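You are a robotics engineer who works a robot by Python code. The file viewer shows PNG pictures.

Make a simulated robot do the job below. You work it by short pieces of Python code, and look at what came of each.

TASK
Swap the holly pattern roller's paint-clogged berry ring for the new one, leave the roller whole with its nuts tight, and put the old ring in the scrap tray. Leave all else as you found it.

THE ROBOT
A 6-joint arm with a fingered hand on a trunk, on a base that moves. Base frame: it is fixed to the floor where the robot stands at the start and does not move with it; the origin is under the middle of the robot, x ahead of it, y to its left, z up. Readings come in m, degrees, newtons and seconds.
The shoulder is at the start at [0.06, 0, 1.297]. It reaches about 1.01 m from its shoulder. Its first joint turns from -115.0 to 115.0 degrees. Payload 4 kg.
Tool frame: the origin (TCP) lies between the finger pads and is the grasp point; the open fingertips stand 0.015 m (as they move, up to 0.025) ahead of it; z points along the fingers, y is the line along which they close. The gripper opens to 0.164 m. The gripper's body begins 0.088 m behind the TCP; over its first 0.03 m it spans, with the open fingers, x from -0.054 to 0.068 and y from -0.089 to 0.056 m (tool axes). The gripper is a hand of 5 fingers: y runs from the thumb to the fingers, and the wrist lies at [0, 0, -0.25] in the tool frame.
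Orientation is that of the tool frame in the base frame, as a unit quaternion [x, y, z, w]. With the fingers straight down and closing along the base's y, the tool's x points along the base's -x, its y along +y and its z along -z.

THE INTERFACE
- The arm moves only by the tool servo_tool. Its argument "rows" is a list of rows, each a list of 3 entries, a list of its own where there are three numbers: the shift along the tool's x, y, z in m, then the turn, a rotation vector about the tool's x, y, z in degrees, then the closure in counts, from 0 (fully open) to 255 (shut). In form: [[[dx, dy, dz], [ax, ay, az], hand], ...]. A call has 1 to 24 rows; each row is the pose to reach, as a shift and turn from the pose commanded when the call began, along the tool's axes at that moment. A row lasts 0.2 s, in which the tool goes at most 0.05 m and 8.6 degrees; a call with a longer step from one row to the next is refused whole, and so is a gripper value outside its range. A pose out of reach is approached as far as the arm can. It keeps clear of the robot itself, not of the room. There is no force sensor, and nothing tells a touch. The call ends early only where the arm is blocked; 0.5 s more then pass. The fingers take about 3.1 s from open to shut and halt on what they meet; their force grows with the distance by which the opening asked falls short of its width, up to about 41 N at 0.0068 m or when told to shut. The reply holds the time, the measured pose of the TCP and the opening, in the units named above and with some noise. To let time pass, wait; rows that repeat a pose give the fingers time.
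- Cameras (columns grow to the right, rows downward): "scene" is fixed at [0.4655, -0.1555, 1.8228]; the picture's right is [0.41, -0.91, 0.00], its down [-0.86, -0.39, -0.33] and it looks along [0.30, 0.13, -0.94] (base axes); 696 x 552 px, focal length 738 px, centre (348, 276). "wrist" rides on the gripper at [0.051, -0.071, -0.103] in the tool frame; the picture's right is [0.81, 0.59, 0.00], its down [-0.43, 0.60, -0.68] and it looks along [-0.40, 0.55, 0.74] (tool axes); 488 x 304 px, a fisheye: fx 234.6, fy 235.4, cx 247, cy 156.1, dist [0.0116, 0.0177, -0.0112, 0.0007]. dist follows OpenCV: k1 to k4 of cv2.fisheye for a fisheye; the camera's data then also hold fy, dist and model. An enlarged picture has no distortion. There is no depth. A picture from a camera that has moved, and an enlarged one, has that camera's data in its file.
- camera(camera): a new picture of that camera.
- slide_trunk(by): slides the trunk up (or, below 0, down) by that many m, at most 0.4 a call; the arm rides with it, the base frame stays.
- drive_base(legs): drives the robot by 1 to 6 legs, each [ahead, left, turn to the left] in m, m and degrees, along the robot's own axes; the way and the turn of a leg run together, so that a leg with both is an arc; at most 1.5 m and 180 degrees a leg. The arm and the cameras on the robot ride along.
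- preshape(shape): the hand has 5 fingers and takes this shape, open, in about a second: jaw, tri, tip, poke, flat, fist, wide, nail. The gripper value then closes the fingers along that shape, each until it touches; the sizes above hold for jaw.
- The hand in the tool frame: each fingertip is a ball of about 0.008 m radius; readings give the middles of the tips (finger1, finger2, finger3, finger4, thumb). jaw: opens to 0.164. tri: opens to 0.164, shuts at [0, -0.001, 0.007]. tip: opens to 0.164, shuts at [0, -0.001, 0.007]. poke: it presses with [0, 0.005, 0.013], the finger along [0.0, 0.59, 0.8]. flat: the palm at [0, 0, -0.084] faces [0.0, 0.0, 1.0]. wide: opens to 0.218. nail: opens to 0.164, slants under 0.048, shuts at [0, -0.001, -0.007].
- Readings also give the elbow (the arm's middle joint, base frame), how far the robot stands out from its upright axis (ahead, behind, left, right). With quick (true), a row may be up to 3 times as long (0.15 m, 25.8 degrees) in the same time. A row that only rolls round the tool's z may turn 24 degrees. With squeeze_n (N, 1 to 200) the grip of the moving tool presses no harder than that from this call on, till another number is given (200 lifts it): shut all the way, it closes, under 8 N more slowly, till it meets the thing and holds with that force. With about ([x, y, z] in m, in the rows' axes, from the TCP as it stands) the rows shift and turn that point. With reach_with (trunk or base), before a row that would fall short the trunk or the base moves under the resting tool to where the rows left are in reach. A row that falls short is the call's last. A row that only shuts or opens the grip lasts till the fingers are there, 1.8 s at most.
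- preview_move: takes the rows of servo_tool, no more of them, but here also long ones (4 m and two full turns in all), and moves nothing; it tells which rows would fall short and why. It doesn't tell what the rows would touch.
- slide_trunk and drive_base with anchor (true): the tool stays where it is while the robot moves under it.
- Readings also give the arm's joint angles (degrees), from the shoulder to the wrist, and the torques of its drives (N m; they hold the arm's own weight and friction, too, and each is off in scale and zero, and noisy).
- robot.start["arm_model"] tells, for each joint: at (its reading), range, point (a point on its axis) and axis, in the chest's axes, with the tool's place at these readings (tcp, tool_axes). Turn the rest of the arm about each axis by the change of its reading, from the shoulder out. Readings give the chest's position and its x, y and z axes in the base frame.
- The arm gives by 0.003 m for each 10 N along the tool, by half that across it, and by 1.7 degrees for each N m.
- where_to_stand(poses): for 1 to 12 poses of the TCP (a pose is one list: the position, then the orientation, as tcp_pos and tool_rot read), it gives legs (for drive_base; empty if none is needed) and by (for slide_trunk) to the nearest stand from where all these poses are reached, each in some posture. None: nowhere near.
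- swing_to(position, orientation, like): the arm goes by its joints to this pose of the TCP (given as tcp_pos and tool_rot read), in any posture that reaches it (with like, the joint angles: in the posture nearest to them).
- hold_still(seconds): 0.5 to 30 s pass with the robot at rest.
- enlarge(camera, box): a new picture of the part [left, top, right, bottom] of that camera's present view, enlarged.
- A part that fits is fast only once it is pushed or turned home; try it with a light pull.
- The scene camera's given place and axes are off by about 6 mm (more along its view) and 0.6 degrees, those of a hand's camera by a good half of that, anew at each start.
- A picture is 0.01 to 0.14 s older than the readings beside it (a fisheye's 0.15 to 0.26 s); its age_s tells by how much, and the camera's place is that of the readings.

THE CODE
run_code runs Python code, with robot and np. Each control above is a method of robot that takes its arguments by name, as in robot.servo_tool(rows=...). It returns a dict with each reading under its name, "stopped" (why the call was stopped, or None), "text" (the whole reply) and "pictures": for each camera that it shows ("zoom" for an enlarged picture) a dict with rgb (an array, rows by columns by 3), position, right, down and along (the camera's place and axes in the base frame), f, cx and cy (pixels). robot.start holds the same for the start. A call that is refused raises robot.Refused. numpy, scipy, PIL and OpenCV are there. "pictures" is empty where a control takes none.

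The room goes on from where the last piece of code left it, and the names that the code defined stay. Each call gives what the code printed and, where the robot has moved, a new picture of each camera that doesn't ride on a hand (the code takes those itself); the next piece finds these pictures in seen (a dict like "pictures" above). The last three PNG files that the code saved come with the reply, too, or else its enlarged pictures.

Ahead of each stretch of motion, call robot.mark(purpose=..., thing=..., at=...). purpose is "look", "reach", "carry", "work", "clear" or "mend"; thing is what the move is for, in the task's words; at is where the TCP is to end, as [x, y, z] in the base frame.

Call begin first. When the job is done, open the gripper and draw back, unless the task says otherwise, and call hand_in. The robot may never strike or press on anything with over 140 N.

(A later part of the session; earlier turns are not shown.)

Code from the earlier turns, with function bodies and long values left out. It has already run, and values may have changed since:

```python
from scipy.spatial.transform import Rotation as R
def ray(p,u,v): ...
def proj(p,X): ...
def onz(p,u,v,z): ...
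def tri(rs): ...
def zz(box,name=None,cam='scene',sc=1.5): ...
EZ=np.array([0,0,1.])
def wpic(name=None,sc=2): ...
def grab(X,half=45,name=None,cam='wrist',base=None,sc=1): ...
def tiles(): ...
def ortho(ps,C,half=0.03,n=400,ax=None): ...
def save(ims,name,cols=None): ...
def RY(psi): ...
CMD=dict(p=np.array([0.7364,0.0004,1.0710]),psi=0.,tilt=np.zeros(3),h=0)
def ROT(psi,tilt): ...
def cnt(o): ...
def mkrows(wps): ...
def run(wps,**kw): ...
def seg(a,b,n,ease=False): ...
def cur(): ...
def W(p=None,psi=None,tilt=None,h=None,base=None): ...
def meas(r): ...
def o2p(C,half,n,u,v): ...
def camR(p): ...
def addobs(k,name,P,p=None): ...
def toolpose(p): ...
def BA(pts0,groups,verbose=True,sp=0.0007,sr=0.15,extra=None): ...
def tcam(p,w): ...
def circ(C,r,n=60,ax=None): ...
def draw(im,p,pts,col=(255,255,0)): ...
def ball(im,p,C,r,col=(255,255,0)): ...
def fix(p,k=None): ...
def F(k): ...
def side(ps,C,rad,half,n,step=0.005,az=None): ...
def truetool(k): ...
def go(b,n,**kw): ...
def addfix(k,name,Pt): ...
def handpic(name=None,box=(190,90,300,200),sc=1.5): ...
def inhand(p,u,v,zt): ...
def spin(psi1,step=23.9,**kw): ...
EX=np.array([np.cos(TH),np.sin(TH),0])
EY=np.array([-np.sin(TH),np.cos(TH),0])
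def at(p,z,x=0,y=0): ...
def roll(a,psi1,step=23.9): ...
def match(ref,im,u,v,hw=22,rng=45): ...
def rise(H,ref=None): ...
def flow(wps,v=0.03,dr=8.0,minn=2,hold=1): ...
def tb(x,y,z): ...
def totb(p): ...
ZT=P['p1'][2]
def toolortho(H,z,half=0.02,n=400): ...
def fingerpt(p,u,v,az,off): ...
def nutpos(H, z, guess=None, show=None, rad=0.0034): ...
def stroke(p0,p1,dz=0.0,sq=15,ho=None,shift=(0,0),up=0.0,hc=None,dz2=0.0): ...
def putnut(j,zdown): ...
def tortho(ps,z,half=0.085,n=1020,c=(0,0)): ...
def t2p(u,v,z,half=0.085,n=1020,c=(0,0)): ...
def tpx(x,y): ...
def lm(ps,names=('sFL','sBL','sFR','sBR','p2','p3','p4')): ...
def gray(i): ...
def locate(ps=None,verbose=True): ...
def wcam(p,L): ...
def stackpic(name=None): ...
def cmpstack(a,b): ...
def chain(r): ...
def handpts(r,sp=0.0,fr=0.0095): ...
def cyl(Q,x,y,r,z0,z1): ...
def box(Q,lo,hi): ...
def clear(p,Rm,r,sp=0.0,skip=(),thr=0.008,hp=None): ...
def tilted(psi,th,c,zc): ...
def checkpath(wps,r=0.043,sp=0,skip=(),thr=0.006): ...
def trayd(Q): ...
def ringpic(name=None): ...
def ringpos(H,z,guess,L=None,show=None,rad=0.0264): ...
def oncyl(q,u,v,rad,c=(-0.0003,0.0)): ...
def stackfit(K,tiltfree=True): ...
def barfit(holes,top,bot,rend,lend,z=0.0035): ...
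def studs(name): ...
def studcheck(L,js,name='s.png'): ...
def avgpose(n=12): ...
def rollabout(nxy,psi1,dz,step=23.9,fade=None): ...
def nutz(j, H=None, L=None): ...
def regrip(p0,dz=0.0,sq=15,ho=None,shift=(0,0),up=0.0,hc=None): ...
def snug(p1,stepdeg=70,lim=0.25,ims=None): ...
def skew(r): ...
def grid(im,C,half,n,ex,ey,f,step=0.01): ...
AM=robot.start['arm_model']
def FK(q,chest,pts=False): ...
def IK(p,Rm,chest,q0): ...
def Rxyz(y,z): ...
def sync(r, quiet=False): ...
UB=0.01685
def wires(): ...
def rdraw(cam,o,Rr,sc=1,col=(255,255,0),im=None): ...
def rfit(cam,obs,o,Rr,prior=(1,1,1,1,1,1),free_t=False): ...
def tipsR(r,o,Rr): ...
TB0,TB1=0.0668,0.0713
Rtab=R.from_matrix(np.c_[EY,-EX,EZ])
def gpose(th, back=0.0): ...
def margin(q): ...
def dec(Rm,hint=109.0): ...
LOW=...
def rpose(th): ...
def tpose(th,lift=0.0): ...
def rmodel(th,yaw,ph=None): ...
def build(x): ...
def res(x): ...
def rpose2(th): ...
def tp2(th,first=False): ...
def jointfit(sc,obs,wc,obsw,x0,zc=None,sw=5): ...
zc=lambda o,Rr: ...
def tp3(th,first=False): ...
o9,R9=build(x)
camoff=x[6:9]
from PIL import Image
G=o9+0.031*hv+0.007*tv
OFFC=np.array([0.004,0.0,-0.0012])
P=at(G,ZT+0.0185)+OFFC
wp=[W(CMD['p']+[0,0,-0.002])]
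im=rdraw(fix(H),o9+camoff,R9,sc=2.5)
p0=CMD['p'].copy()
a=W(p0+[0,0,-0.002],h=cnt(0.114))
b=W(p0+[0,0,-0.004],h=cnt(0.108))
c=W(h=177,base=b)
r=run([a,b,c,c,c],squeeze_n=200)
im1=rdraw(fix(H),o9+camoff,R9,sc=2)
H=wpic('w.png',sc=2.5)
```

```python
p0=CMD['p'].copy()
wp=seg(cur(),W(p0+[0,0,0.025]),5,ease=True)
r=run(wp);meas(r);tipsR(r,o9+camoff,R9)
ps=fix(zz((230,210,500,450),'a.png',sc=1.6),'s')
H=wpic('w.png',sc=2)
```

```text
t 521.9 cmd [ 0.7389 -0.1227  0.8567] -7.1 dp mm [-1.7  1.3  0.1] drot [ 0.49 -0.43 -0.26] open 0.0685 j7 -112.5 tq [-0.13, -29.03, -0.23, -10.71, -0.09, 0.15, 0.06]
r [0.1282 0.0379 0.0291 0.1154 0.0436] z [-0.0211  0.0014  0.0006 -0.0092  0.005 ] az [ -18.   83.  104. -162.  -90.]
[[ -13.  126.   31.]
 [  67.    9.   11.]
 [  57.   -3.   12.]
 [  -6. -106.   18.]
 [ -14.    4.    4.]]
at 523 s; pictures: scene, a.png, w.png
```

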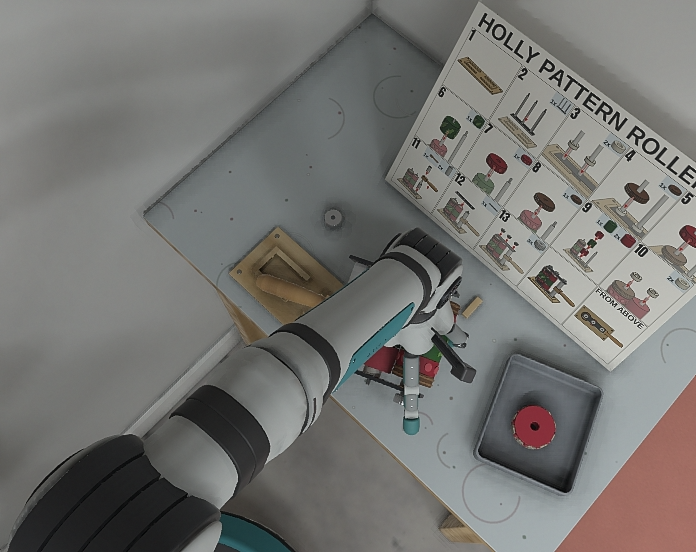

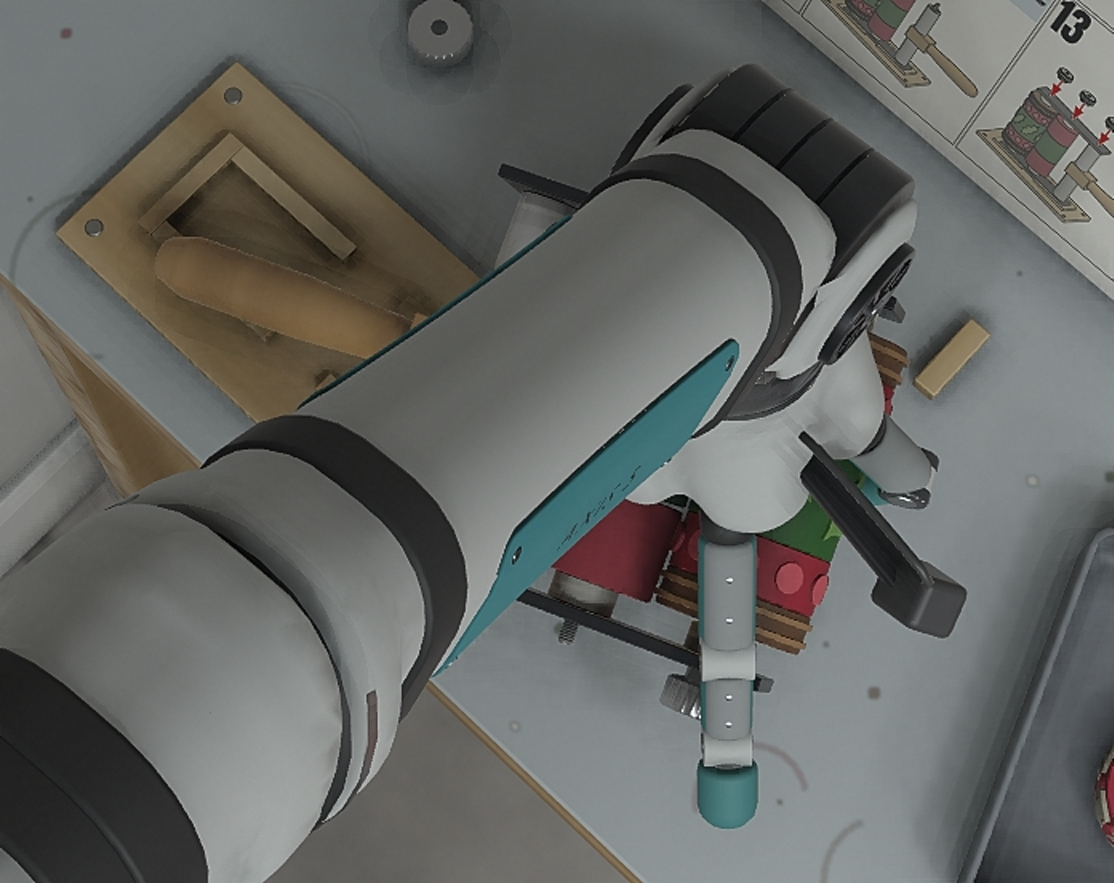

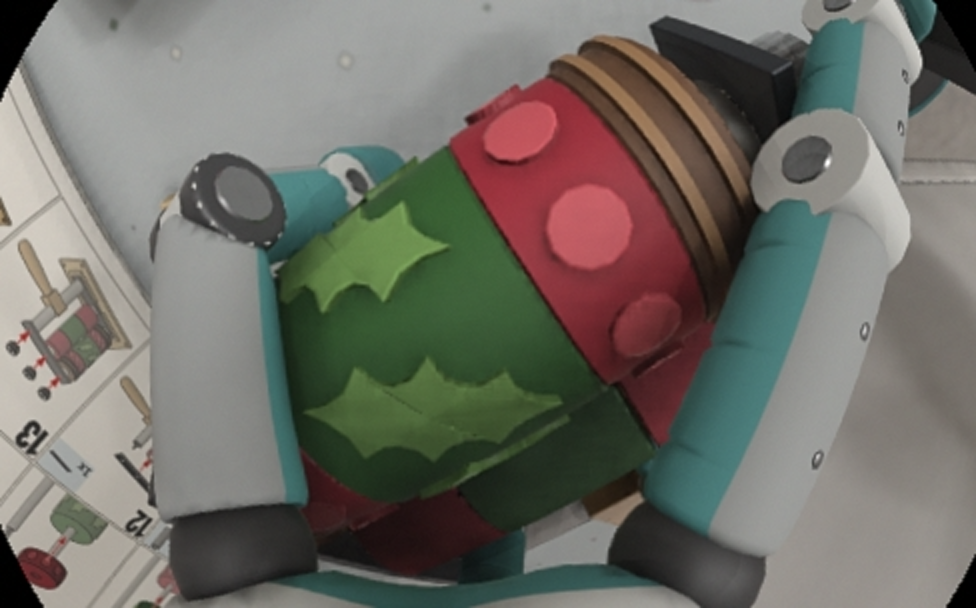

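```python
obs=[((0.1317,-0.0713,0.01685),(503,164)),((0.1317,-0.0668,0.01685),(500,173)),((0.0524,0.0802,0),(566,642)),((-0.019,0.0668,0.01685),(773,680)),((-0.019,0.0713,0.01685),(769,692)),((-0.019,-0.0713,0.01685),(904,310)),((-0.019,-0.0668,0.01685),(900,321)),((0.258,0,0),(158,262))]
o10,R10=rfit(ps,obs,o9+[0,0,0.039],R9,prior=(0.02,0.02,0.003,0.1,0.1,0.2))
print(totb(o10),(Rtab.inv()*R10).as_rotvec(degrees=True))
Image.fromarray(rdraw(ps,o10,R10)).save('a.png')
Image.fromarray(rdraw(fix(H),o10+camoff,R10,sc=2)).save('w.png')
tipsR(r,o10+camoff,R10)
print(totb(r['tcp_pos']),camoff)
```

```text
shift [-16.3081  -2.8824   3.5432] rot [-13.1073   6.7865  -4.9635] dt 3.709582157960787e-06 cost 117.6 sd [0.5937 0.2119 1.9728]
[ 0.0545 -0.2318  0.8889] [-15.9027   6.473   21.353 ]
r [0.1282 0.0379 0.0291 0.1154 0.0436] z [-0.0211  0.0014  0.0006 -0.0092  0.005 ] az [ -18.   83.  104. -162.  -90.]
[[ -19.  108.   12.]
 [  73.    5.  -23.]
 [  65.   -7.  -26.]
 [  12. -113.  -51.]
 [  -5.   -3.  -41.]]
[ 0.0507 -0.1971  0.8568] [-0.0006  0.0021  0.0011]
at 523 s; pictures: a.png, w.png
```

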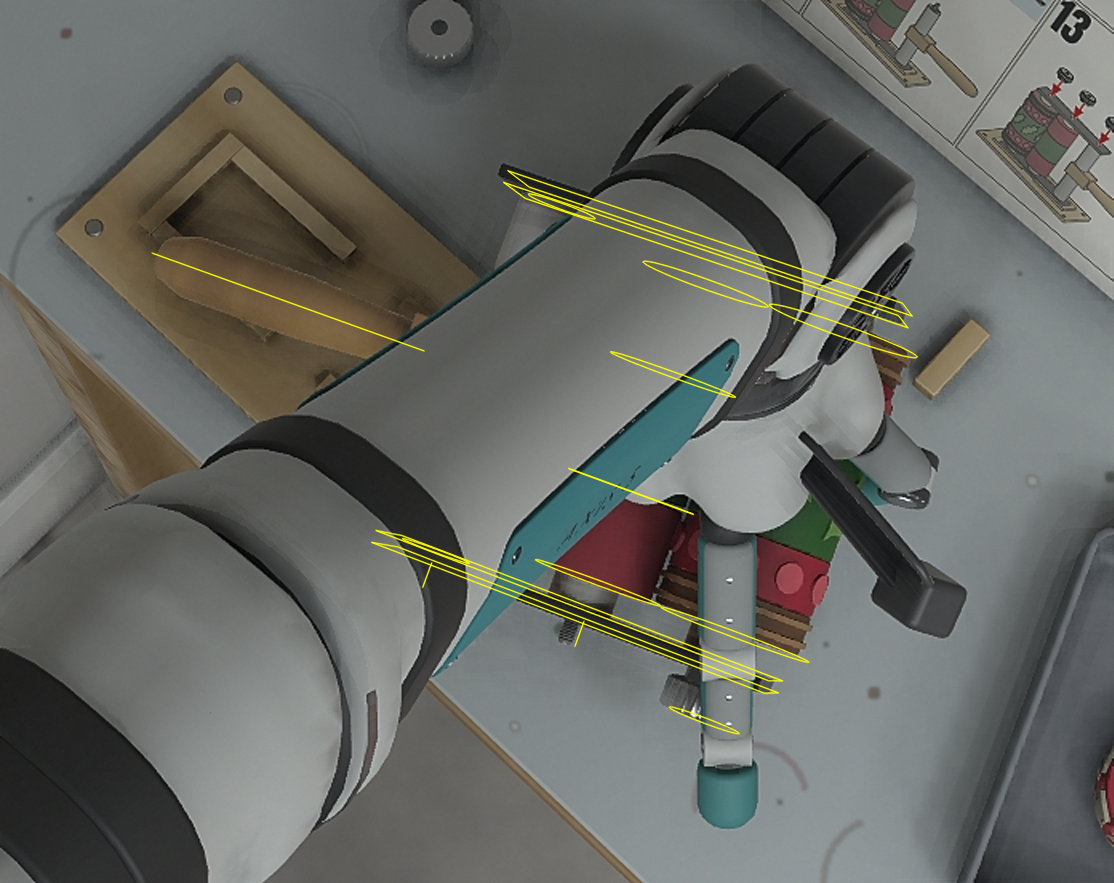

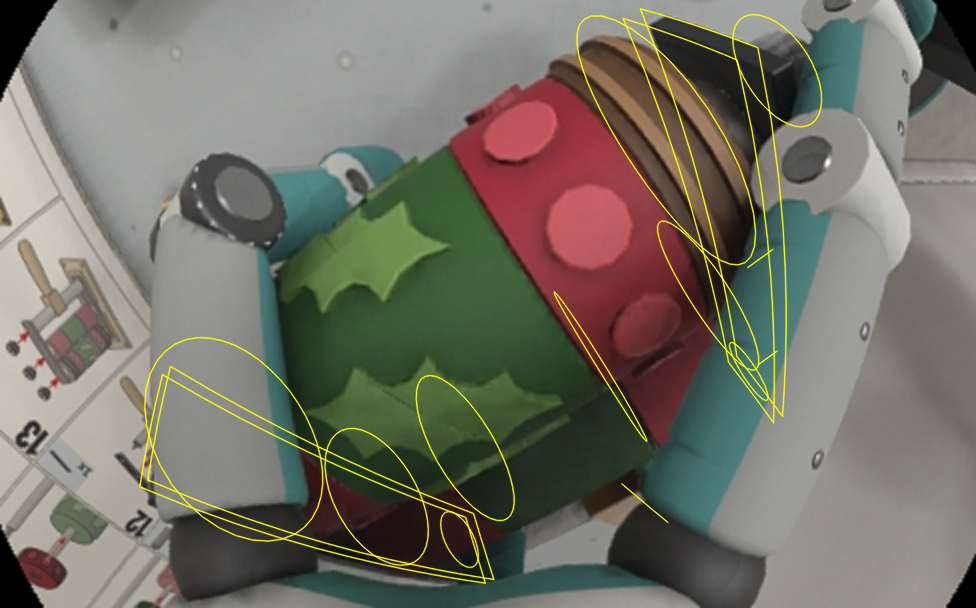

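```python
obsw=[((-0.019,0.0668,-0.01685),(326,12)),((-0.019,0.0713,-0.01685),(334,8)),((-0.019,0.0668,0.01685),(388.5,37)),((-0.019,0.0713,0.01685),(396.5,32))]
x0=np.array([0.06,-0.228,-0.05,np.radians(23),0.06,0.885,0,0.002,0.001])
x=jointfit(ps,obs,fix(H),obsw,x0,sw=2)
o10,R10=build(x)
Image.fromarray(rdraw(ps,o10,R10)).save('a.png')
Image.fromarray(rdraw(fix(H),o10+x[6:9],R10,sc=2)).save('w.png')
tipsR(r,o10+x[6:9],R10)
```

```text
cost 18.0 [ 0.0529 -0.2321] th,yaw,ph [-12.29  22.47   8.56] z 0.8944 cam off [-1.1  2.9  1. ]
r [0.1282 0.0379 0.0291 0.1154 0.0436] z [-0.0211  0.0014  0.0006 -0.0092  0.005 ] az [ -18.   83.  104. -162.  -90.]
[[ -19.  108.    2.]
 [  73.    3.  -30.]
 [  64.   -9.  -33.]
 [  11. -115.  -53.]
 [  -6.   -6.  -47.]]
at 523 s; pictures: a.png, w.png
```

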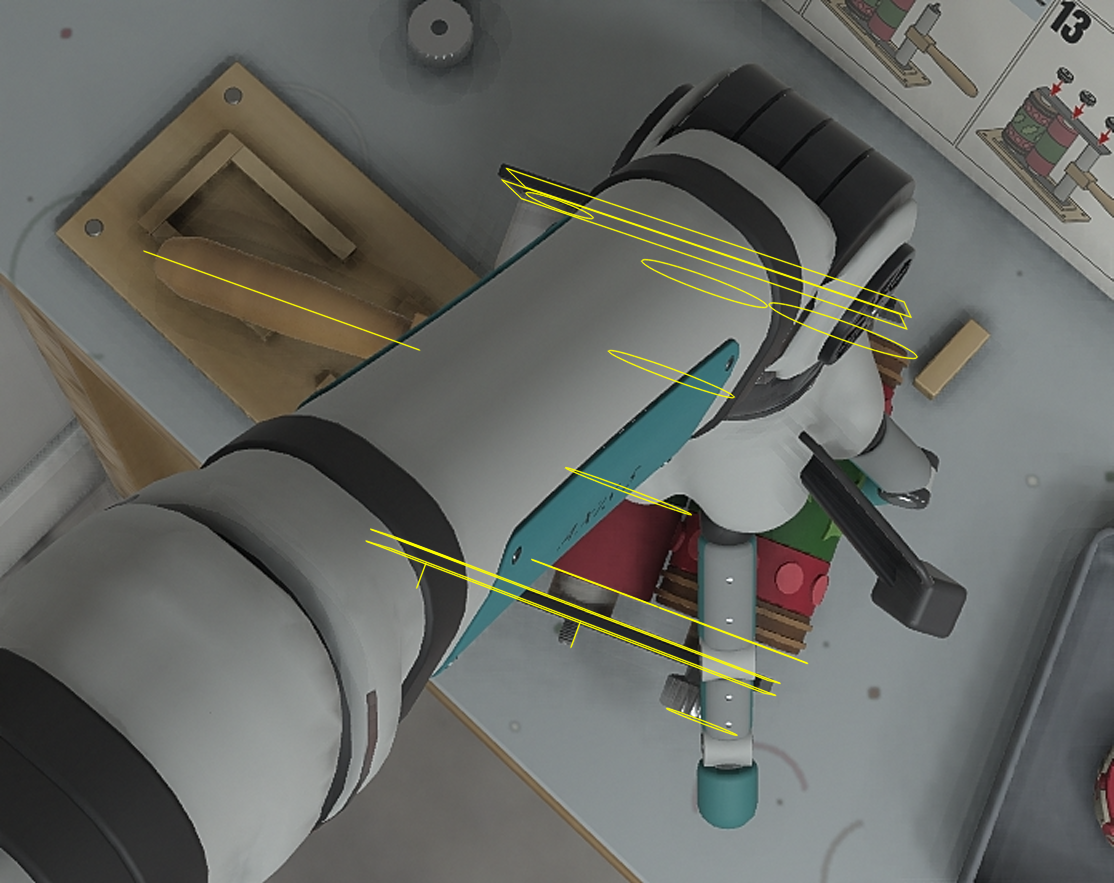

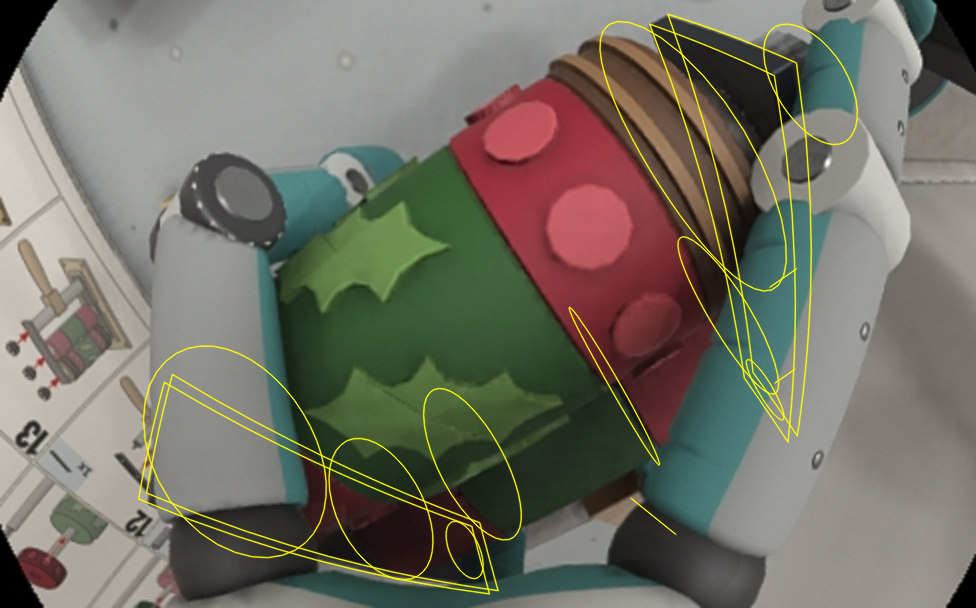

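```python
OFFC=np.array([0.0025,0.001,0.0005])
tl=EY*6.0
Pl=tb(-0.032,-0.274,ZT+0.021)+OFFC
robot.mark(purpose='mend',thing='holly pattern roller',at=[float(v) for v in Pl])
mid=(CMD['p']+Pl)/2;mid[2]=0.863
wp=flow([W(mid,psi=5,tilt=tl*0.5),W(at(Pl,0.857),psi=16.0,tilt=tl),W(Pl,psi=16.0,tilt=tl)],v=0.012,dr=3.5,hold=0)
print(len(wp),ROT(16,tl).apply([1,0,0])@np.c_[EX,EY,EZ])
r=run(wp);meas(r);print(np.array(r['fingertips'])*1000,totb(r['tcp_pos']))
ps=fix(zz((260,250,530,490),'a.png',sc=1.6),'s')
H=wpic('w.png',sc=2)
```

```text
13 [-0.993  -0.0547  0.1044]
t 525.7 cmd [ 0.6363 -0.1659  0.8399] 16.0 dp mm [-1.6  0.8 -1.1] drot [ 0.32 -0.43 -0.34] open 0.0666 j7 -96.8 tq [0.57, -26.14, 0.02, -9.14, -0.44, 0.27, 0.06]
[[ 121.3  -39.   -21. ]
 [   5.    36.8    1.1]
 [  -7.2   28.2    0.6]
 [-104.4  -31.7   -4.1]
 [   0.1  -41.1    3.9]] [-0.0318 -0.272   0.8388]
at 526 s; pictures: scene, a.png, w.png
```

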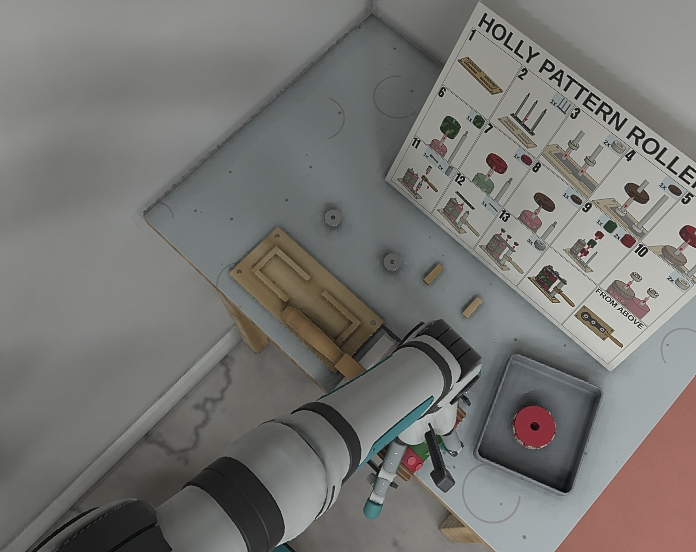

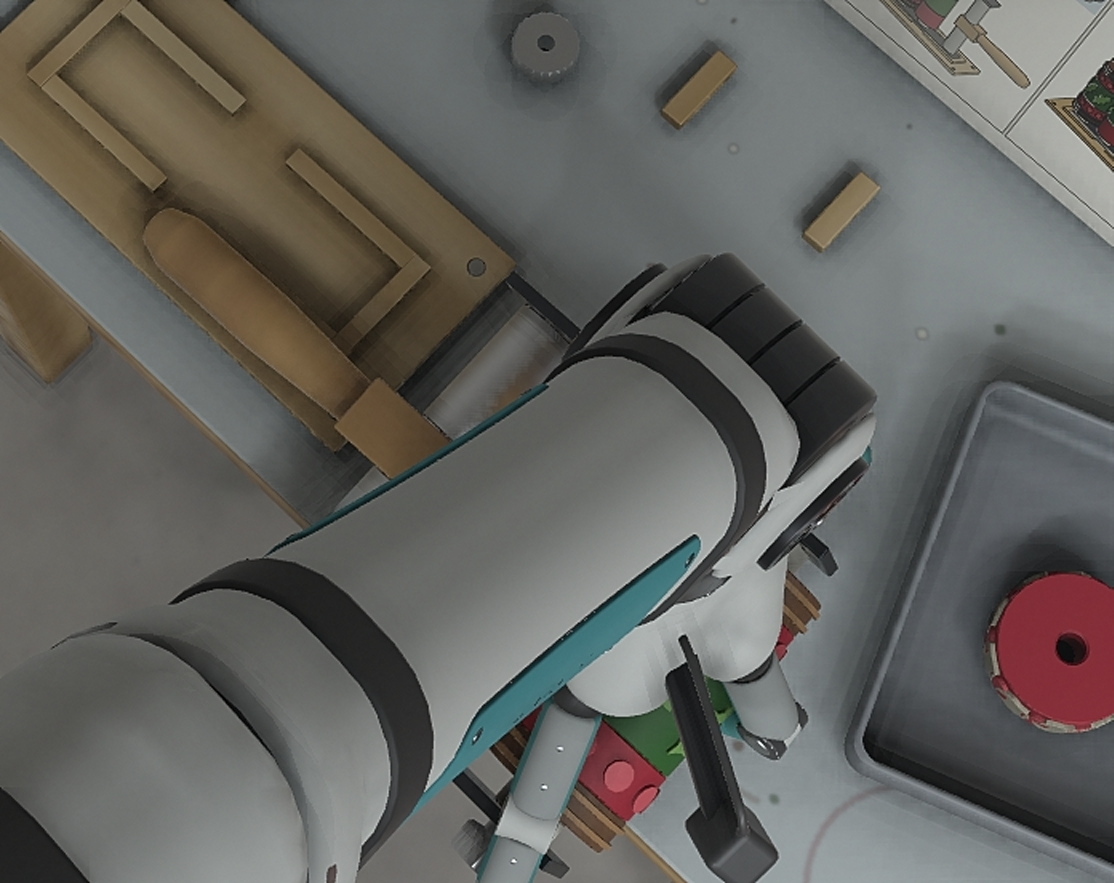

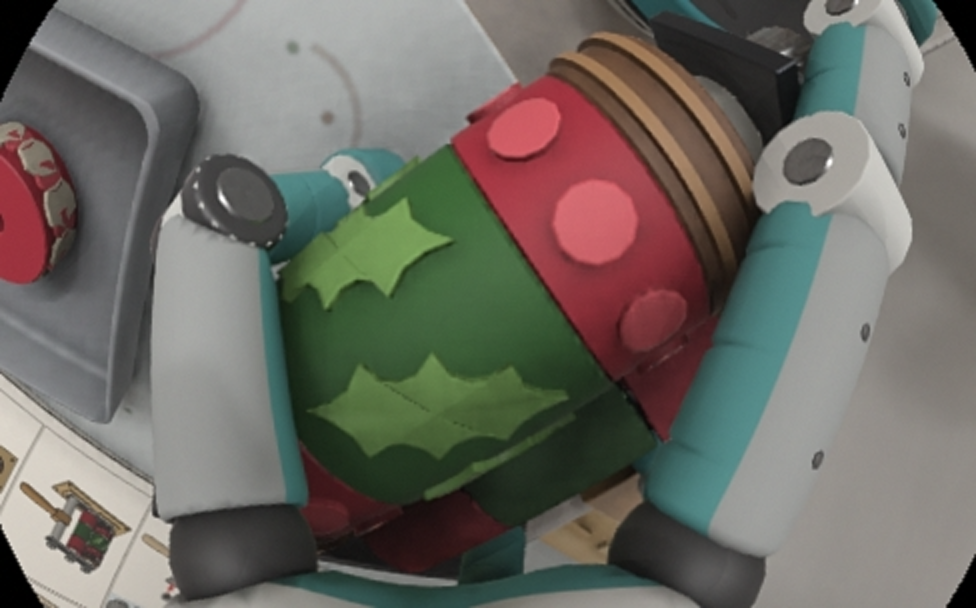

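```python
a=W(h=cnt(0.062));b=W(CMD['p']+[0,0,-0.001],h=cnt(0.124),tilt=tl*0.5)
wp=[a]+seg(a,b,13)+[b]
r=run(wp);meas(r);print(np.array(r['fingertips'])*1000,totb(r['tcp_pos']))
ps=fix(zz((260,270,530,510),'a.png',sc=1.6),'s')
H=wpic('w.png',sc=2)
```

```text
t 536.5 cmd [ 0.6363 -0.1659  0.8389] 16.0 dp mm [-2.5  1.9  2.8] drot [-0.01 -0.19 -0.36] open 0.1232 j7 -97.5 tq [-0.34, -20.15, -0.11, -6.89, -0.16, 0.07, 0.08]
[[ 111.3  -35.3  -10.4]
 [  40.7   57.5    7.2]
 [ -41.3   55.6    7.1]
 [-111.4  -35.7   -9.4]
 [  -0.1  -70.3    6.8]] [-0.033  -0.2712  0.8417]
at 537 s; pictures: scene, a.png, w.png
```

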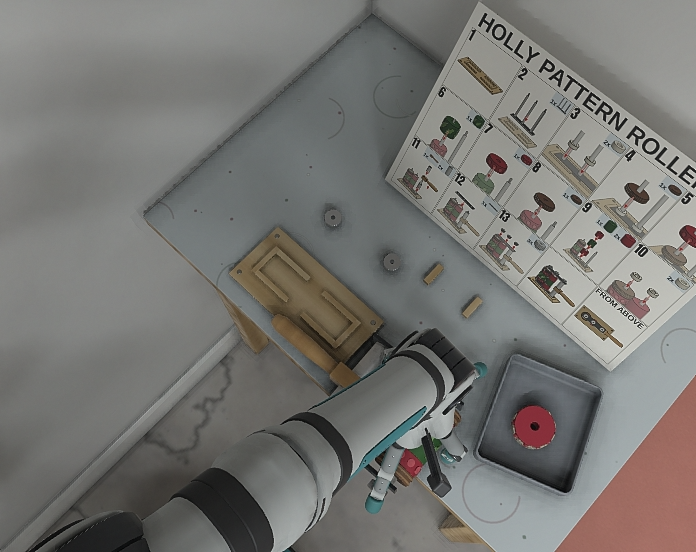

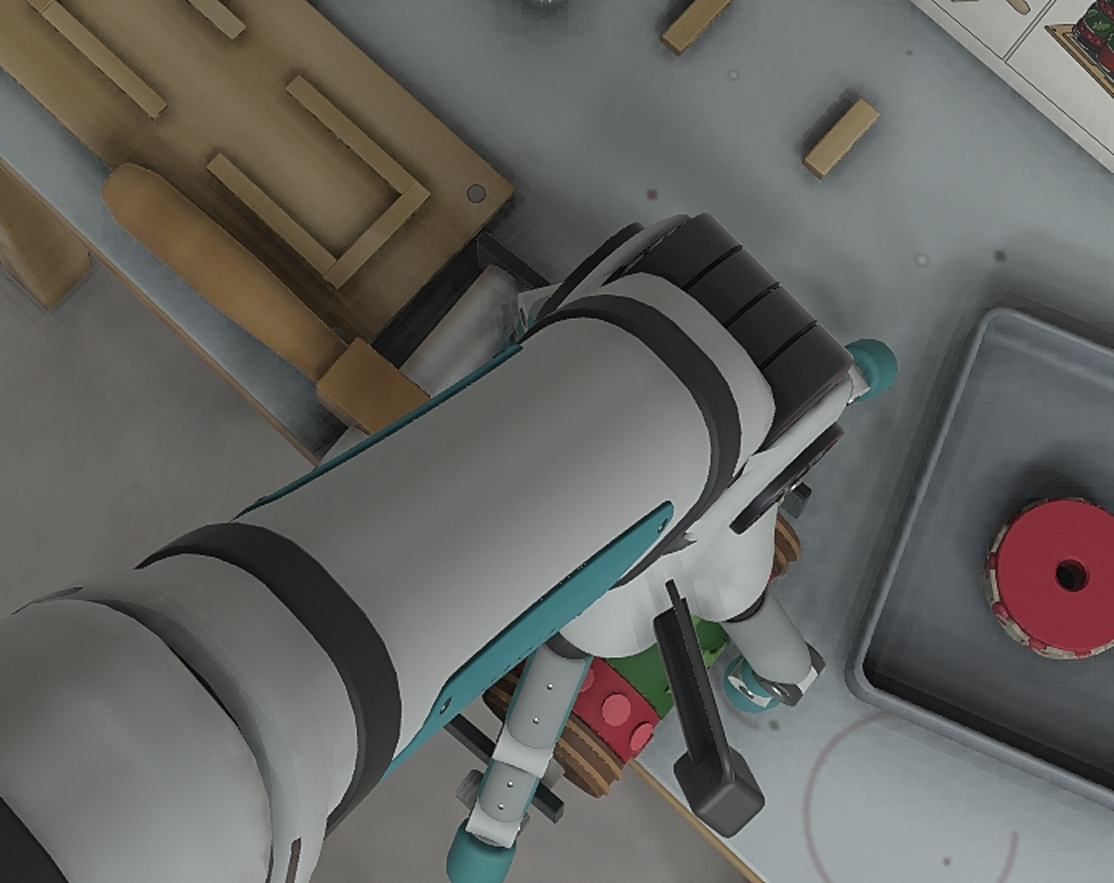

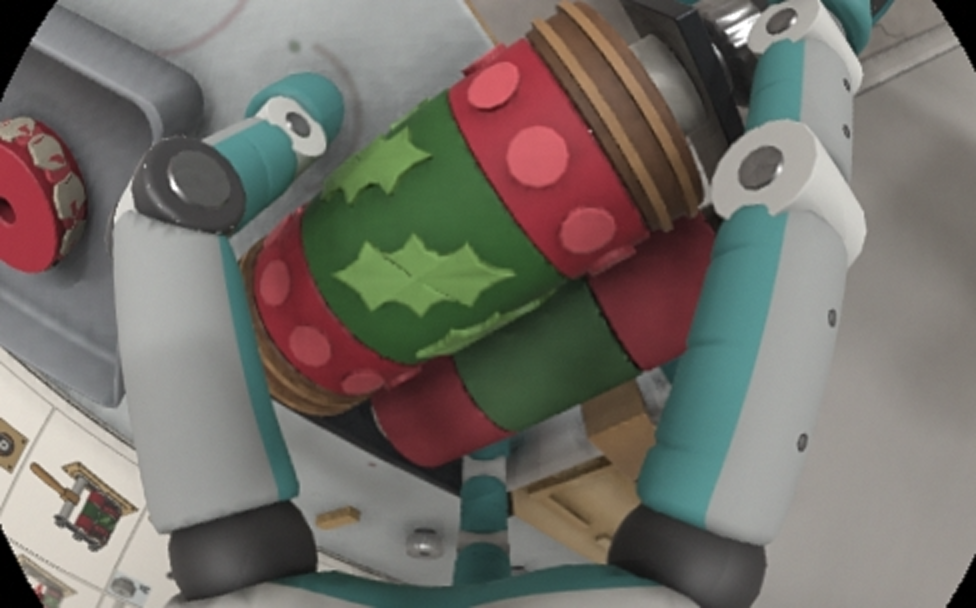

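```python
obs=[((0.1317,-0.0713,0.01685),(484,230)),((0.1317,-0.0668,0.01685),(478,239)),((-0.019,0.0668,0.01685),(564,804)),((-0.019,0.0713,0.01685),(558,812)),((-0.019,-0.0713,0.01685),(811,491)),((-0.019,-0.0668,0.01685),(804,499)),((0.258,0,0),(108,178))]
obsw=[((-0.019,0.0713,0.01685),(696/2,6/2))]
x0=np.array([-0.045,-0.305,0,np.radians(3),0.06,0.846,0,0.002,0.001])
zc=lambda o,Rr:[(o[2]-0.8462)/0.0007,(Rr.apply([0,1,0])[2])/0.015]
x=jointfit(ps,obs,fix(H),[],x0,zc=zc)
o11,R11=build(x)
Image.fromarray(rdraw(ps,o11,R11)).save('a.png')
Image.fromarray(rdraw(fix(H),o11+x[6:9],R11,sc=2)).save('w.png')
tipsR(r,o11+x[6:9],R11)
for q in [(0.055,0,0),(0.054,0.064,-0.033),(0.054,0.056,-0.033),(0.1317,-0.0713,-0.01685),(-0.019,-0.0713,-0.01685),(0.258,0,0)]: print(q,np.array(totb(o11+R11.apply(q))))
```

```text
cost 1.2 [-0.0412 -0.3047] th,yaw,ph [-0.07  3.05  3.49] z 0.8462 cam off [0. 2. 1.]
r [0.1168 0.0704 0.0693 0.117  0.0703] z [-0.0104  0.0072  0.0071 -0.0094  0.0068] az [ -18.   55.  127. -162.  -90.]
[[  -6.  100.   10.]
 [  89.   31.   -5.]
 [  88.  -51.   -9.]
 [  -4. -123.   -2.]
 [ -38.  -11.  -15.]]
(0.055, 0, 0) [-0.0441 -0.2499  0.8428]
(0.054, 0.064, -0.033) [-0.1078 -0.2563  0.8099]
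(0.054, 0.056, -0.033) [-0.0998 -0.2559  0.8099]
(0.1317, -0.0713, -0.01685) [ 0.0231 -0.1707  0.8214]
(-0.019, -0.0713, -0.01685) [ 0.0311 -0.3209  0.8306]
(0.258, 0, 0) [-0.0548 -0.0476  0.8305]
at 537 s; pictures: a.png, w.png
```

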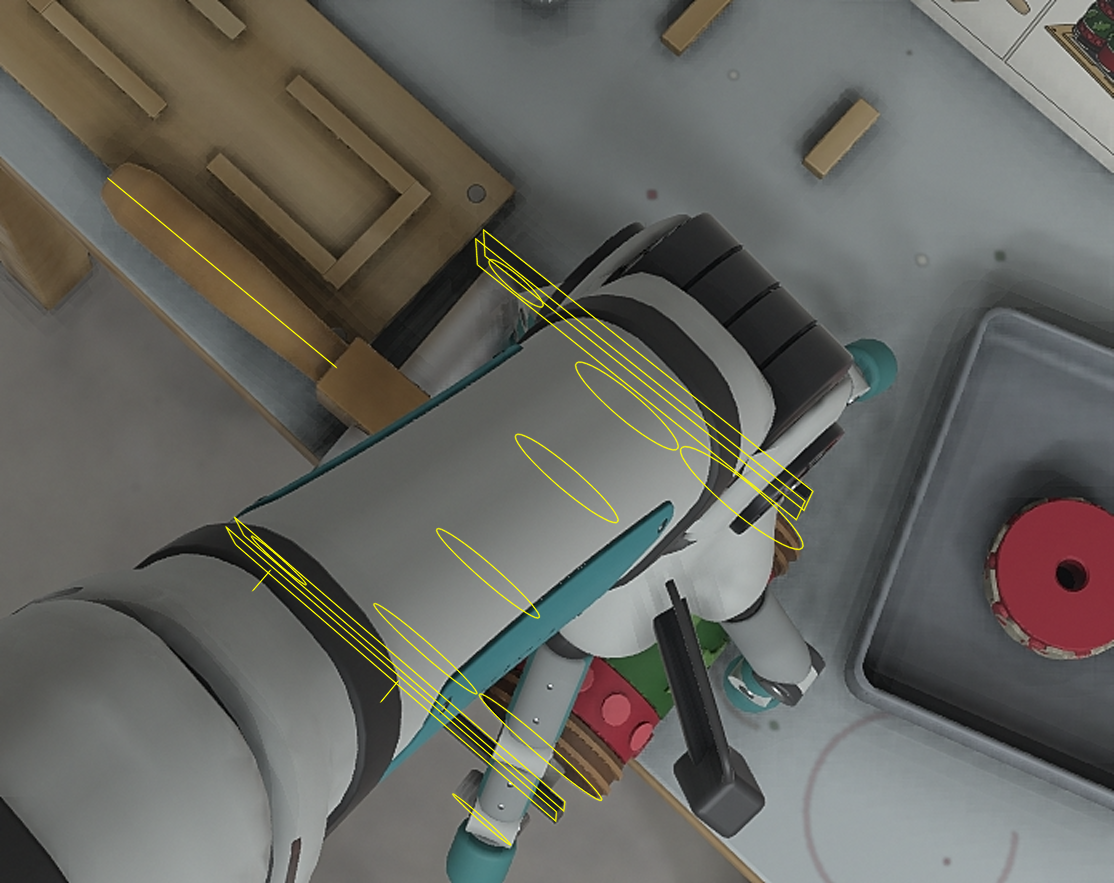

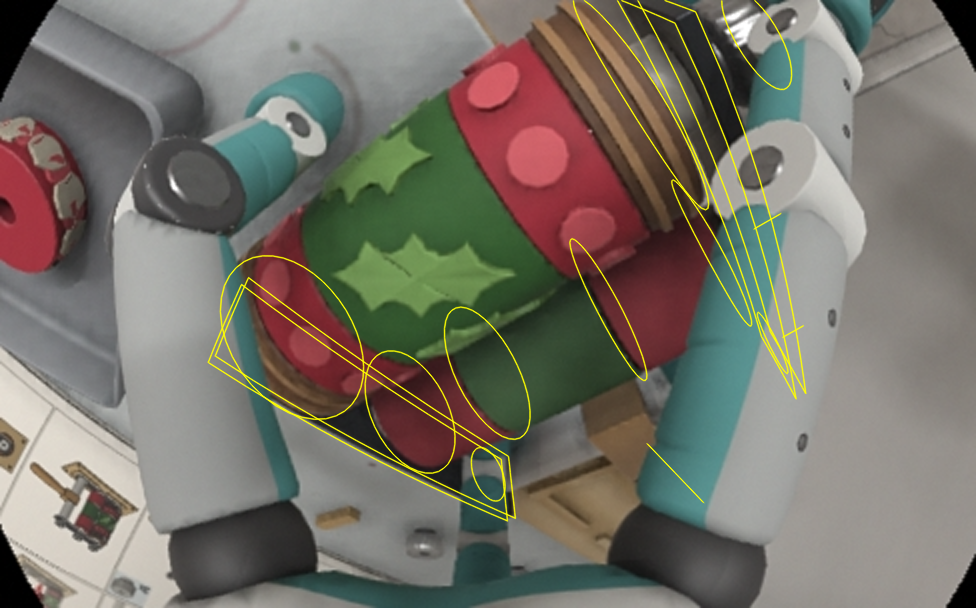

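```python
YAW=3.05
print(LOW.shape,LOW[60:],AM['point'],AM['at'])
def rp(th,Eref):
    Rr=rmodel(th,YAW);o=Eref-Rr.apply([0.054,-TB1,-UB]);o[2]=ZT-Rr.apply(LOW)[:,2].min();return o,Rr
Eref=o11+R11.apply([0.054,-TB1,-UB])
GRIP=np.array([0.054,0.071,0.0026]);RG=R.from_matrix(np.c_[[1,0,0],[0,0,1],[0,-1,0]])
def gp(th,back=0):
    o,Rr=rp(th,Eref);return o+Rr.apply(GRIP+[0,back,0]),Rr*RG
for th in (0,10,20,30,40,60,77,90):
    o,Rr=rp(th,Eref);p_,Rm=gp(th);print(th,np.array(totb(o)),np.array(totb(p_)),np.degrees(np.arcsin(-Rr.apply([1,0,0])[2])).round(1),dec(Rm,106))
# planar check
sh0=np.array(AM['point'][1]);L1=np.linalg.norm(np.array(AM['point'][3])-sh0);print(sh0,L1)
p0,Rm0=gp(0);dv=Rm0.apply([0,0,1]);dv[2]=0;dv/=np.linalg.norm(dv)
def stance(D,cz):
    s=p0-dv*D;return np.array([s[0]-sh0[0],s[1]-sh0[1],cz])
def planar(p,Rm,chest):
    # joints with the tool taken in the arm's plane
    z=Rm.apply([0,0,1.]);pit=np.degrees(np.arctan2(-z[2],z@dv))
    q0=[15,20,0,110,0,np.clip(pit-40,-70,70),0]
    zz_=dv*np.cos(np.radians(pit))-EZ*np.sin(np.radians(pit));xx=np.cross(EZ,dv)
    return IK(p,R.from_matrix(np.c_[xx,np.cross(zz_,xx),zz_]),chest,q0)
poses=[gp(0,0.03)]+[gp(t) for t in (0,20,45,70,90)]
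for D in (0.42,0.46,0.50,0.54,0.58):
    for cz in (0.70,0.76,0.82,0.88,0.94,1.0):
        out=[planar(p_,Rm,stance(D,cz)) for p_,Rm in poses]
        print(D,cz,[ (int(margin(q)) if c<0.5 else 'X') for q,c in out],out[0][0][[1,3,5]],out[-1][0][[1,3,5]])
```

```text
(64, 3) [[-0.019  -0.0713 -0.0169]
 [-0.019  -0.0713  0.0169]
 [ 0.1317 -0.0713 -0.0169]
 [ 0.1317 -0.0713  0.0169]] [[0.0584, -0.001, -0.0996], [0.0583, -0.0011, 0.0004], [0.0983, -0.0011, 0.0984], [0.2278, -0.0012, 0.3122], [0.3404, -0.0011, 0.2376], [0.5159, -0.0008, 0.0261], [0.5161, -0.0007, -0.0439]] [-0.04, 22.3, 0.0, 118.08, 0.0, 39.6, -89.96]
0 [-0.0412 -0.3043  0.8459] [-0.1149 -0.2541  0.8441] 4.7 (np.float64(101.4361174790816), array([-24.9374, -86.4762,   0.    ]))
10 [-0.0366 -0.3045  0.8554] [-0.1094 -0.2542  0.867 ] 3.5 (np.float64(102.5361174790816), array([-22.1665, -76.8677,   0.    ]))
20 [-0.0303 -0.3045  0.8637] [-0.0997 -0.2541  0.8883] 2.2 (np.float64(103.73611747908159), array([-19.3957, -67.2592,   0.    ]))
30 [-0.0227 -0.3046  0.8706] [-0.0861 -0.2538  0.9076] 0.9 (np.float64(105.08611747908161), array([-16.6249, -57.6508,   0.    ]))
40 [-0.0136 -0.3044  0.8771] [-0.0691 -0.2533  0.9248] 0.0 (np.float64(106.08611747908158), array([-13.8541, -48.0423,   0.    ]))
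60 [ 0.0091 -0.3032  0.8886] [-0.027  -0.251   0.9514] 0.0 (np.float64(106.08611747908161), array([ -8.3125, -28.8254,   0.    ]))
77 [ 0.0305 -0.302   0.8917] [ 0.0142 -0.2488  0.9614] -0.0 (np.float64(106.08611747908158), array([ -3.6021, -12.491 ,   0.    ]))
90 [ 0.047  -0.3012  0.8897] [ 0.0467 -0.2471  0.9607] 0.0 (np.float64(106.0861174790816), array([0., 0., 0.]))
[ 0.0583 -0.0011  0.0004] 0.35489364604061313
0.42 0.7 [-33, -24, -23, -4, -4, 'X'] [-51.4 162.2 -20.7] [ 42.   11.8 124.1]
0.42 0.76 [-25, -17, -22, -5, 4, -27] [-43.2 168.3 -35. ] [ 30.1  41.5 108.4]
0.42 0.82 [-24, -19, -17, -5, 13, -15] [-26.6 171.7 -55.1] [25.2 57.9 96.9]
0.42 0.88 [-24, -19, -11, -3, 18, -6] [ -1.8 171.3 -79.4] [23.5 68.9 87.6]
0.42 0.94 [-20, -16, -14, 1, 20, 1] [  23.5  167.2 -100.6] [23.7 77.1 79.3]
0.42 1.0 [-33, -27, -15, 4, 23, 9] [  43.9  160.7 -114.5] [25.4 83.2 71.4]
0.46 0.7 [-21, -14, -15, 1, -6, 'X'] [-39.9 157.4 -27.5] [ 43.   11.8 118. ]
0.46 0.76 [-15, -11, -13, 0, 3, 'X'] [-31.  162.5 -41.5] [ 47.6  11.8 119.5]
0.46 0.82 [-18, -13, -8, 1, 12, -21] [-16.4 165.3 -58.8] [ 35.3  42.4 102.4]
0.46 0.88 [-17, -13, -5, 3, 21, -10] [  2.9 164.9 -77.8] [31.8 56.5 91.7]
0.46 0.94 [-14, -10, -8, 8, 26, -1] [ 23.  161.6 -94.6] [31.2 66.  82.9]
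0.46 1.0 [-25, -20, -8, 10, 29, 6] [  40.8  156.1 -106.8] [32.3 72.8 75. ]
0.5 0.7 [-12, -5, -8, 7, -9, 'X'] [-30.1 152.1 -32. ] [ 44.1  11.8 111.7]
0.5 0.76 [-9, -5, -5, 7, 1, 'X'] [-21.4 156.6 -45.1] [ 48.4  11.8 113.3]
0.5 0.82 [-11, -7, 0, 8, 10, 'X'] [ -8.7 158.9 -60.1] [ 53.   11.8 114. ]
0.5 0.88 [-11, -6, 0, 10, 19, -17] [  7.1 158.6 -75.6] [42.7 39.1 98.3]
0.5 0.94 [-8, -5, -1, 14, 27, -7] [ 23.7 155.8 -89.5] [40. 52. 88.]
0.5 1.0 [-19, -14, -2, 17, 35, 1] [  39.4  150.9 -100.3] [40.2 60.2 79.6]
0.54 0.7 [-3, 2, -1, 14, -15, 'X'] [-21.6 146.5 -34.8] [ 45.2  11.8 105.3]
0.54 0.76 [-3, 1, 1, 13, -1, 'X'] [-13.5 150.4 -46.9] [ 49.4  11.8 106.9]
0.54 0.82 [-5, 0, 6, 14, 8, 'X'] [ -2.4 152.4 -60. ] [ 53.7  11.8 107.7]
0.54 0.88 [-5, 0, 6, 16, 17, 'X'] [ 11.  152.2 -73.1] [ 58.2  11.8 107.7]
0.54 0.94 [-3, 0, 4, 20, 25, -16] [ 25.2 149.7 -84.9] [53.3 29.4 97.3]
0.54 1.0 [-13, -9, 4, 24, 32, -5] [ 39.1 145.4 -94.4] [50.3 43.3 86.5]
0.58 0.7 [3, 9, 5, 21, 'X', 'X'] [-14.1 140.5 -36.3] [46.5 11.8 98.8]
0.58 0.76 [2, 7, 8, 20, -8, 'X'] [ -6.6 144.1 -47.4] [ 50.4  11.8 100.4]
0.58 0.82 [1, 6, 13, 21, 4, 'X'] [  3.2 145.8 -59. ] [ 54.6  11.8 101.2]
0.58 0.88 [1, 6, 13, 23, 13, 'X'] [ 14.8 145.6 -70.4] [ 58.9  11.8 101.2]
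0.58 0.94 [0, 3, 11, 26, 21, 'X'] [ 27.2 143.5 -80.6] [ 63.3  11.8 100.4]
0.58 1.0 [-8, -4, 11, 31, 29, 'X'] [ 39.6 139.5 -89.1] [67.8 11.8 98.9]
at 537 s; pictures: none, as the robot has not moved
```

```python
for D,cz in ((0.60,0.84),(0.62,0.84),(0.62,0.88),(0.62,0.92),(0.64,0.9)):
    print(D,cz,stance(D,cz))
    for th,bk in ((0,0.06),(0,0),(15,0),(30,0),(40,0),(50,0),(60,0),(65,0)):
        p_,Rm=gp(th,bk);q,c=planar(p_,Rm,stance(D,cz));print('   ',th,bk,q[[1,3,5]],c)
for th in (55,60,65):
    p_,Rm=gp(th)
    print(th,[(D,cz,planar(p_,Rm,stance(D,cz))[0][[1,3,5]].tolist()) for D,cz in ((0.62,0.88),(0.53,0.88),(0.45,0.88),(0.45,0.97),(0.45,1.06))])
p_,Rm=gp(90);print([(D,cz,planar(p_+[0,0,0.02],Rm,stance(D,cz))[0][[1,3,5]].tolist()) for D,cz in ((0.45,1.06),(0.42,1.04),(0.40,1.02),(0.45,1.1))])
```

```text
0.6 0.84 [-0.0728  0.0464  0.84  ]
    0 0.06 [  5.7 147.6 -63.3] 0.0
    0 0 [ 12.8 137.5 -60.3] 0.0
    15 0 [  1.5 131.9 -28.4] 0.0
    30 0 [  0.1 118.7   1.2] 0.0
    40 0 [  3.8 106.7  19.6] 0.0
    50 0 [10.4 92.  37.6] 0.0
    60 0 [20.  74.2 55.8] 0.0
    65 0 [26.2 63.4 65.5] 0.0
0.62 0.84 [-0.092   0.0519  0.84  ]
    0 0.06 [  8.1 144.3 -62.4] 0.0
    0 0 [ 15.1 134.1 -59.1] 0.0
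    15 0 [  4.4 128.5 -27.9] 0.0
    30 0 [  3.2 115.3   1.6] 0.0
    40 0 [  6.9 103.   20.2] 0.0
    50 0 [13.7 87.9 38.5] 0.0
    60 0 [23.8 69.  57.3] 0.0
    65 0 [30.5 57.  67.6] 0.0
0.62 0.88 [-0.092   0.0519  0.88  ]
    0 0.06 [ 15.8 144.  -69.7] 0.0
    0 0 [ 21.5 133.8 -65.2] 0.0
    15 0 [  9.2 130.  -34.1] 0.0
    30 0 [  6.1 118.1  -4.1] 0.0
    40 0 [  8.8 106.6  14.7] 0.0
    50 0 [14.7 92.3 33.1] 0.0
    60 0 [23.8 74.6 51.7] 0.0
    65 0 [29.7 63.8 61.5] 0.0
0.62 0.92 [-0.092   0.0519  0.92  ]
    0 0.06 [ 23.7 142.8 -76.4] 0.0
    0 0 [ 28.2 132.7 -70.9] 0.0
    15 0 [ 14.5 130.8 -40.2] 0.0
    30 0 [  9.6 120.3  -9.9] 0.0
    40 0 [ 11.3 109.5   9.2] 0.0
    50 0 [16.3 96.  27.8] 0.0
    60 0 [24.4 79.3 46.3] 0.0
    65 0 [29.8 69.3 55.9] 0.0
0.64 0.9 [-0.1113  0.0575  0.9   ]
    0 0.06 [ 21.4 140.1 -71.5] 0.0
    0 0 [ 26.6 129.9 -66.4] 0.0
    15 0 [ 14.3 126.9 -36.1] 0.0
    30 0 [ 10.7 115.6  -6.2] 0.0
    40 0 [ 13.  104.3  12.8] 0.0
    50 0 [18.6 89.9 31.5] 0.0
    60 0 [27.6 71.8 50.7] 0.0
    65 0 [33.8 60.4 60.9] 0.0
55 [(0.62, 0.88, [18.8, 84.0, 42.3]), (0.53, 0.88, [4.3, 102.4, 38.4]), (0.45, 0.88, [-8.5, 116.0, 37.5]), (0.45, 0.97, [-3.6, 124.5, 24.1]), (0.45, 1.06, [5.0, 129.9, 10.1])]
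60 [(0.62, 0.88, [23.8, 74.6, 51.7]), (0.53, 0.88, [8.6, 94.9, 46.6]), (0.45, 0.88, [-4.2, 109.3, 45.0]), (0.45, 0.97, [-0.1, 118.2, 32.0]), (0.45, 1.06, [7.4, 124.0, 18.7])]
65 [(0.62, 0.88, [29.7, 63.8, 61.5]), (0.53, 0.88, [13.4, 86.7, 54.9]), (0.45, 0.88, [0.4, 102.3, 52.3]), (0.45, 0.97, [3.8, 111.5, 39.7]), (0.45, 1.06, [10.4, 117.7, 27.0])]
[(0.45, 1.06, [32.1, 78.9, 69.1]), (0.42, 1.04, [26.2, 84.9, 68.9]), (0.4, 1.02, [22.1, 88.0, 70.0]), (0.45, 1.1, [34.2, 81.4, 64.4])]
at 537 s; pictures: none, as the robot has not moved
```

```python
D1,CZ1=0.608,0.89
pA,RA_=gp(0,0.048)
robot.mark(purpose='mend',thing='holly pattern roller',at=[float(v) for v in pA])
p0c=CMD['p'].copy()
r=run(flow([W(p0c+[0,0,0.03],tilt=[0,0,0]),W(p0c+[0,0,0.085],tilt=[0,0,0])],v=0.02,hold=0));meas(r)
st=stance(D1,CZ1);chn=np.array(r['chest position']);dlt=st-chn;print(dlt)
pb=np.array(r['tcp_pos'])
r=robot.drive_base(legs=[[float(dlt[0]),float(dlt[1]),0.0]]);sync(r)
CMD['p']=CMD['p']+np.array(r['tcp_pos'])-pb
chn=np.array(r['chest position']);print(CMD,totb(r['tcp_pos']))
psA,tlA=dec(RA_,101);tgt=pA+[0,0,chn[2]-CZ1]
wp=flow([W((CMD['p']+tgt)/2+dv*0.02,psi=(16+psA)/2,tilt=tlA/2,h=cnt(0.09)),W(tgt,psi=psA,tilt=tlA,h=cnt(0.056))],v=0.03,dr=7.5)
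q=r['joint angles']
for w_ in wp[::2]:
    q,c=IK(w_[0],ROT(w_[1],w_[2]),chn,q);print(np.array(totb(w_[0])).round(3),q,c)
print(len(wp))
```

```text
t 538.2 cmd [ 0.6363 -0.1659  0.9239] 16.0 dp mm [-4.3  0.1  3.1] drot [ 0.05 -0.47 -0.37] open 0.1238 j7 -97.8 tq [-0.39, -18.39, -0.14, -7.48, -0.2, 0.07, 0.08]
[-0.1881  0.0129 -0.1996]
None t 540.1 tcp [0.4449, -0.1539, 0.929] drot [ 0.05 -0.47 -0.37] base [-0.0794, 0.0498, -0.4] chest [-0.0813, 0.0491, 1.0896] [23.2, 21.8, 0.0, 107.3, -0.1, 50.5, -97.8]
{'p': array([ 0.4492, -0.154 ,  0.9259]), 'psi': 16.0, 'tilt': array([0., 0., 0.]), 'h': np.float64(62.0)} [-0.2147 -0.3236  0.929 ]
[-0.208 -0.321  0.929] [ 23.1  22.1   0.  106.9   0.2  49.  -95.2] 0.0
[-0.196 -0.314  0.94 ] [ 22.7  18.    0.  111.7   1.8  39.9 -88. ] 0.0
[-0.186 -0.307  0.951] [ 22.3  14.4   0.  116.5   3.8  30.4 -81.4] 0.0
[-0.178 -0.301  0.962] [ 21.9  11.3   0.  121.3   7.4  20.5 -76.3] 0.0
[-0.171 -0.295  0.973] [ 21.4   8.8   0.  126.   17.5  10.1 -77.8] 0.0
[-0.167 -0.289  0.984] [  20.9    7.     0.   130.7  115.3    3.6 -167.2] 0.0
[-0.165 -0.284  0.995] [  20.4    6.1    0.   135.   165.8   13.8 -209.2] 0.0
[-0.163 -0.278  1.006] [  19.7    6.5    0.   138.5  172.9   25.9 -207.8] 0.0
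[-0.162 -0.272  1.017] [  18.8    8.3    0.   141.2  176.    38.7 -202.3] 0.0
[-0.161 -0.266  1.028] [  17.8   11.4    0.   143.   177.9   51.9 -195.6] 0.0
[-0.162 -0.26   1.038] [  16.7   15.5    0.   143.7  179.4   65.1 -188.3] 0.0
[-0.163 -0.257  1.044] [  16.1   17.8    0.   143.6  180.    71.3 -184.7] 0.0
24
at 540 s; pictures: scene
```

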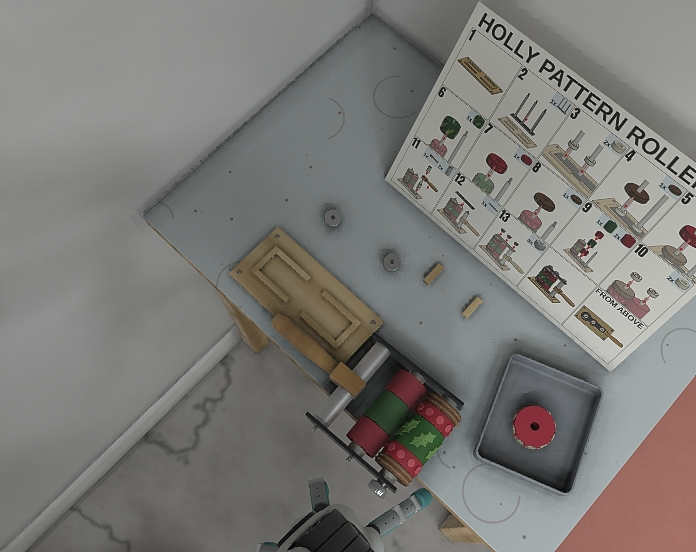

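```python
psR=fix(zz((290,320,480,510),sc=2),'s')
Image.fromarray(psR['rgb']).save('a.png')
Image.fromarray(rdraw(psR,o11,R11)).save('b.png')
print(psR['rgb'].shape)
```

```text
(1104, 1392, 3)
at 540 s; pictures: a.png, b.png
```

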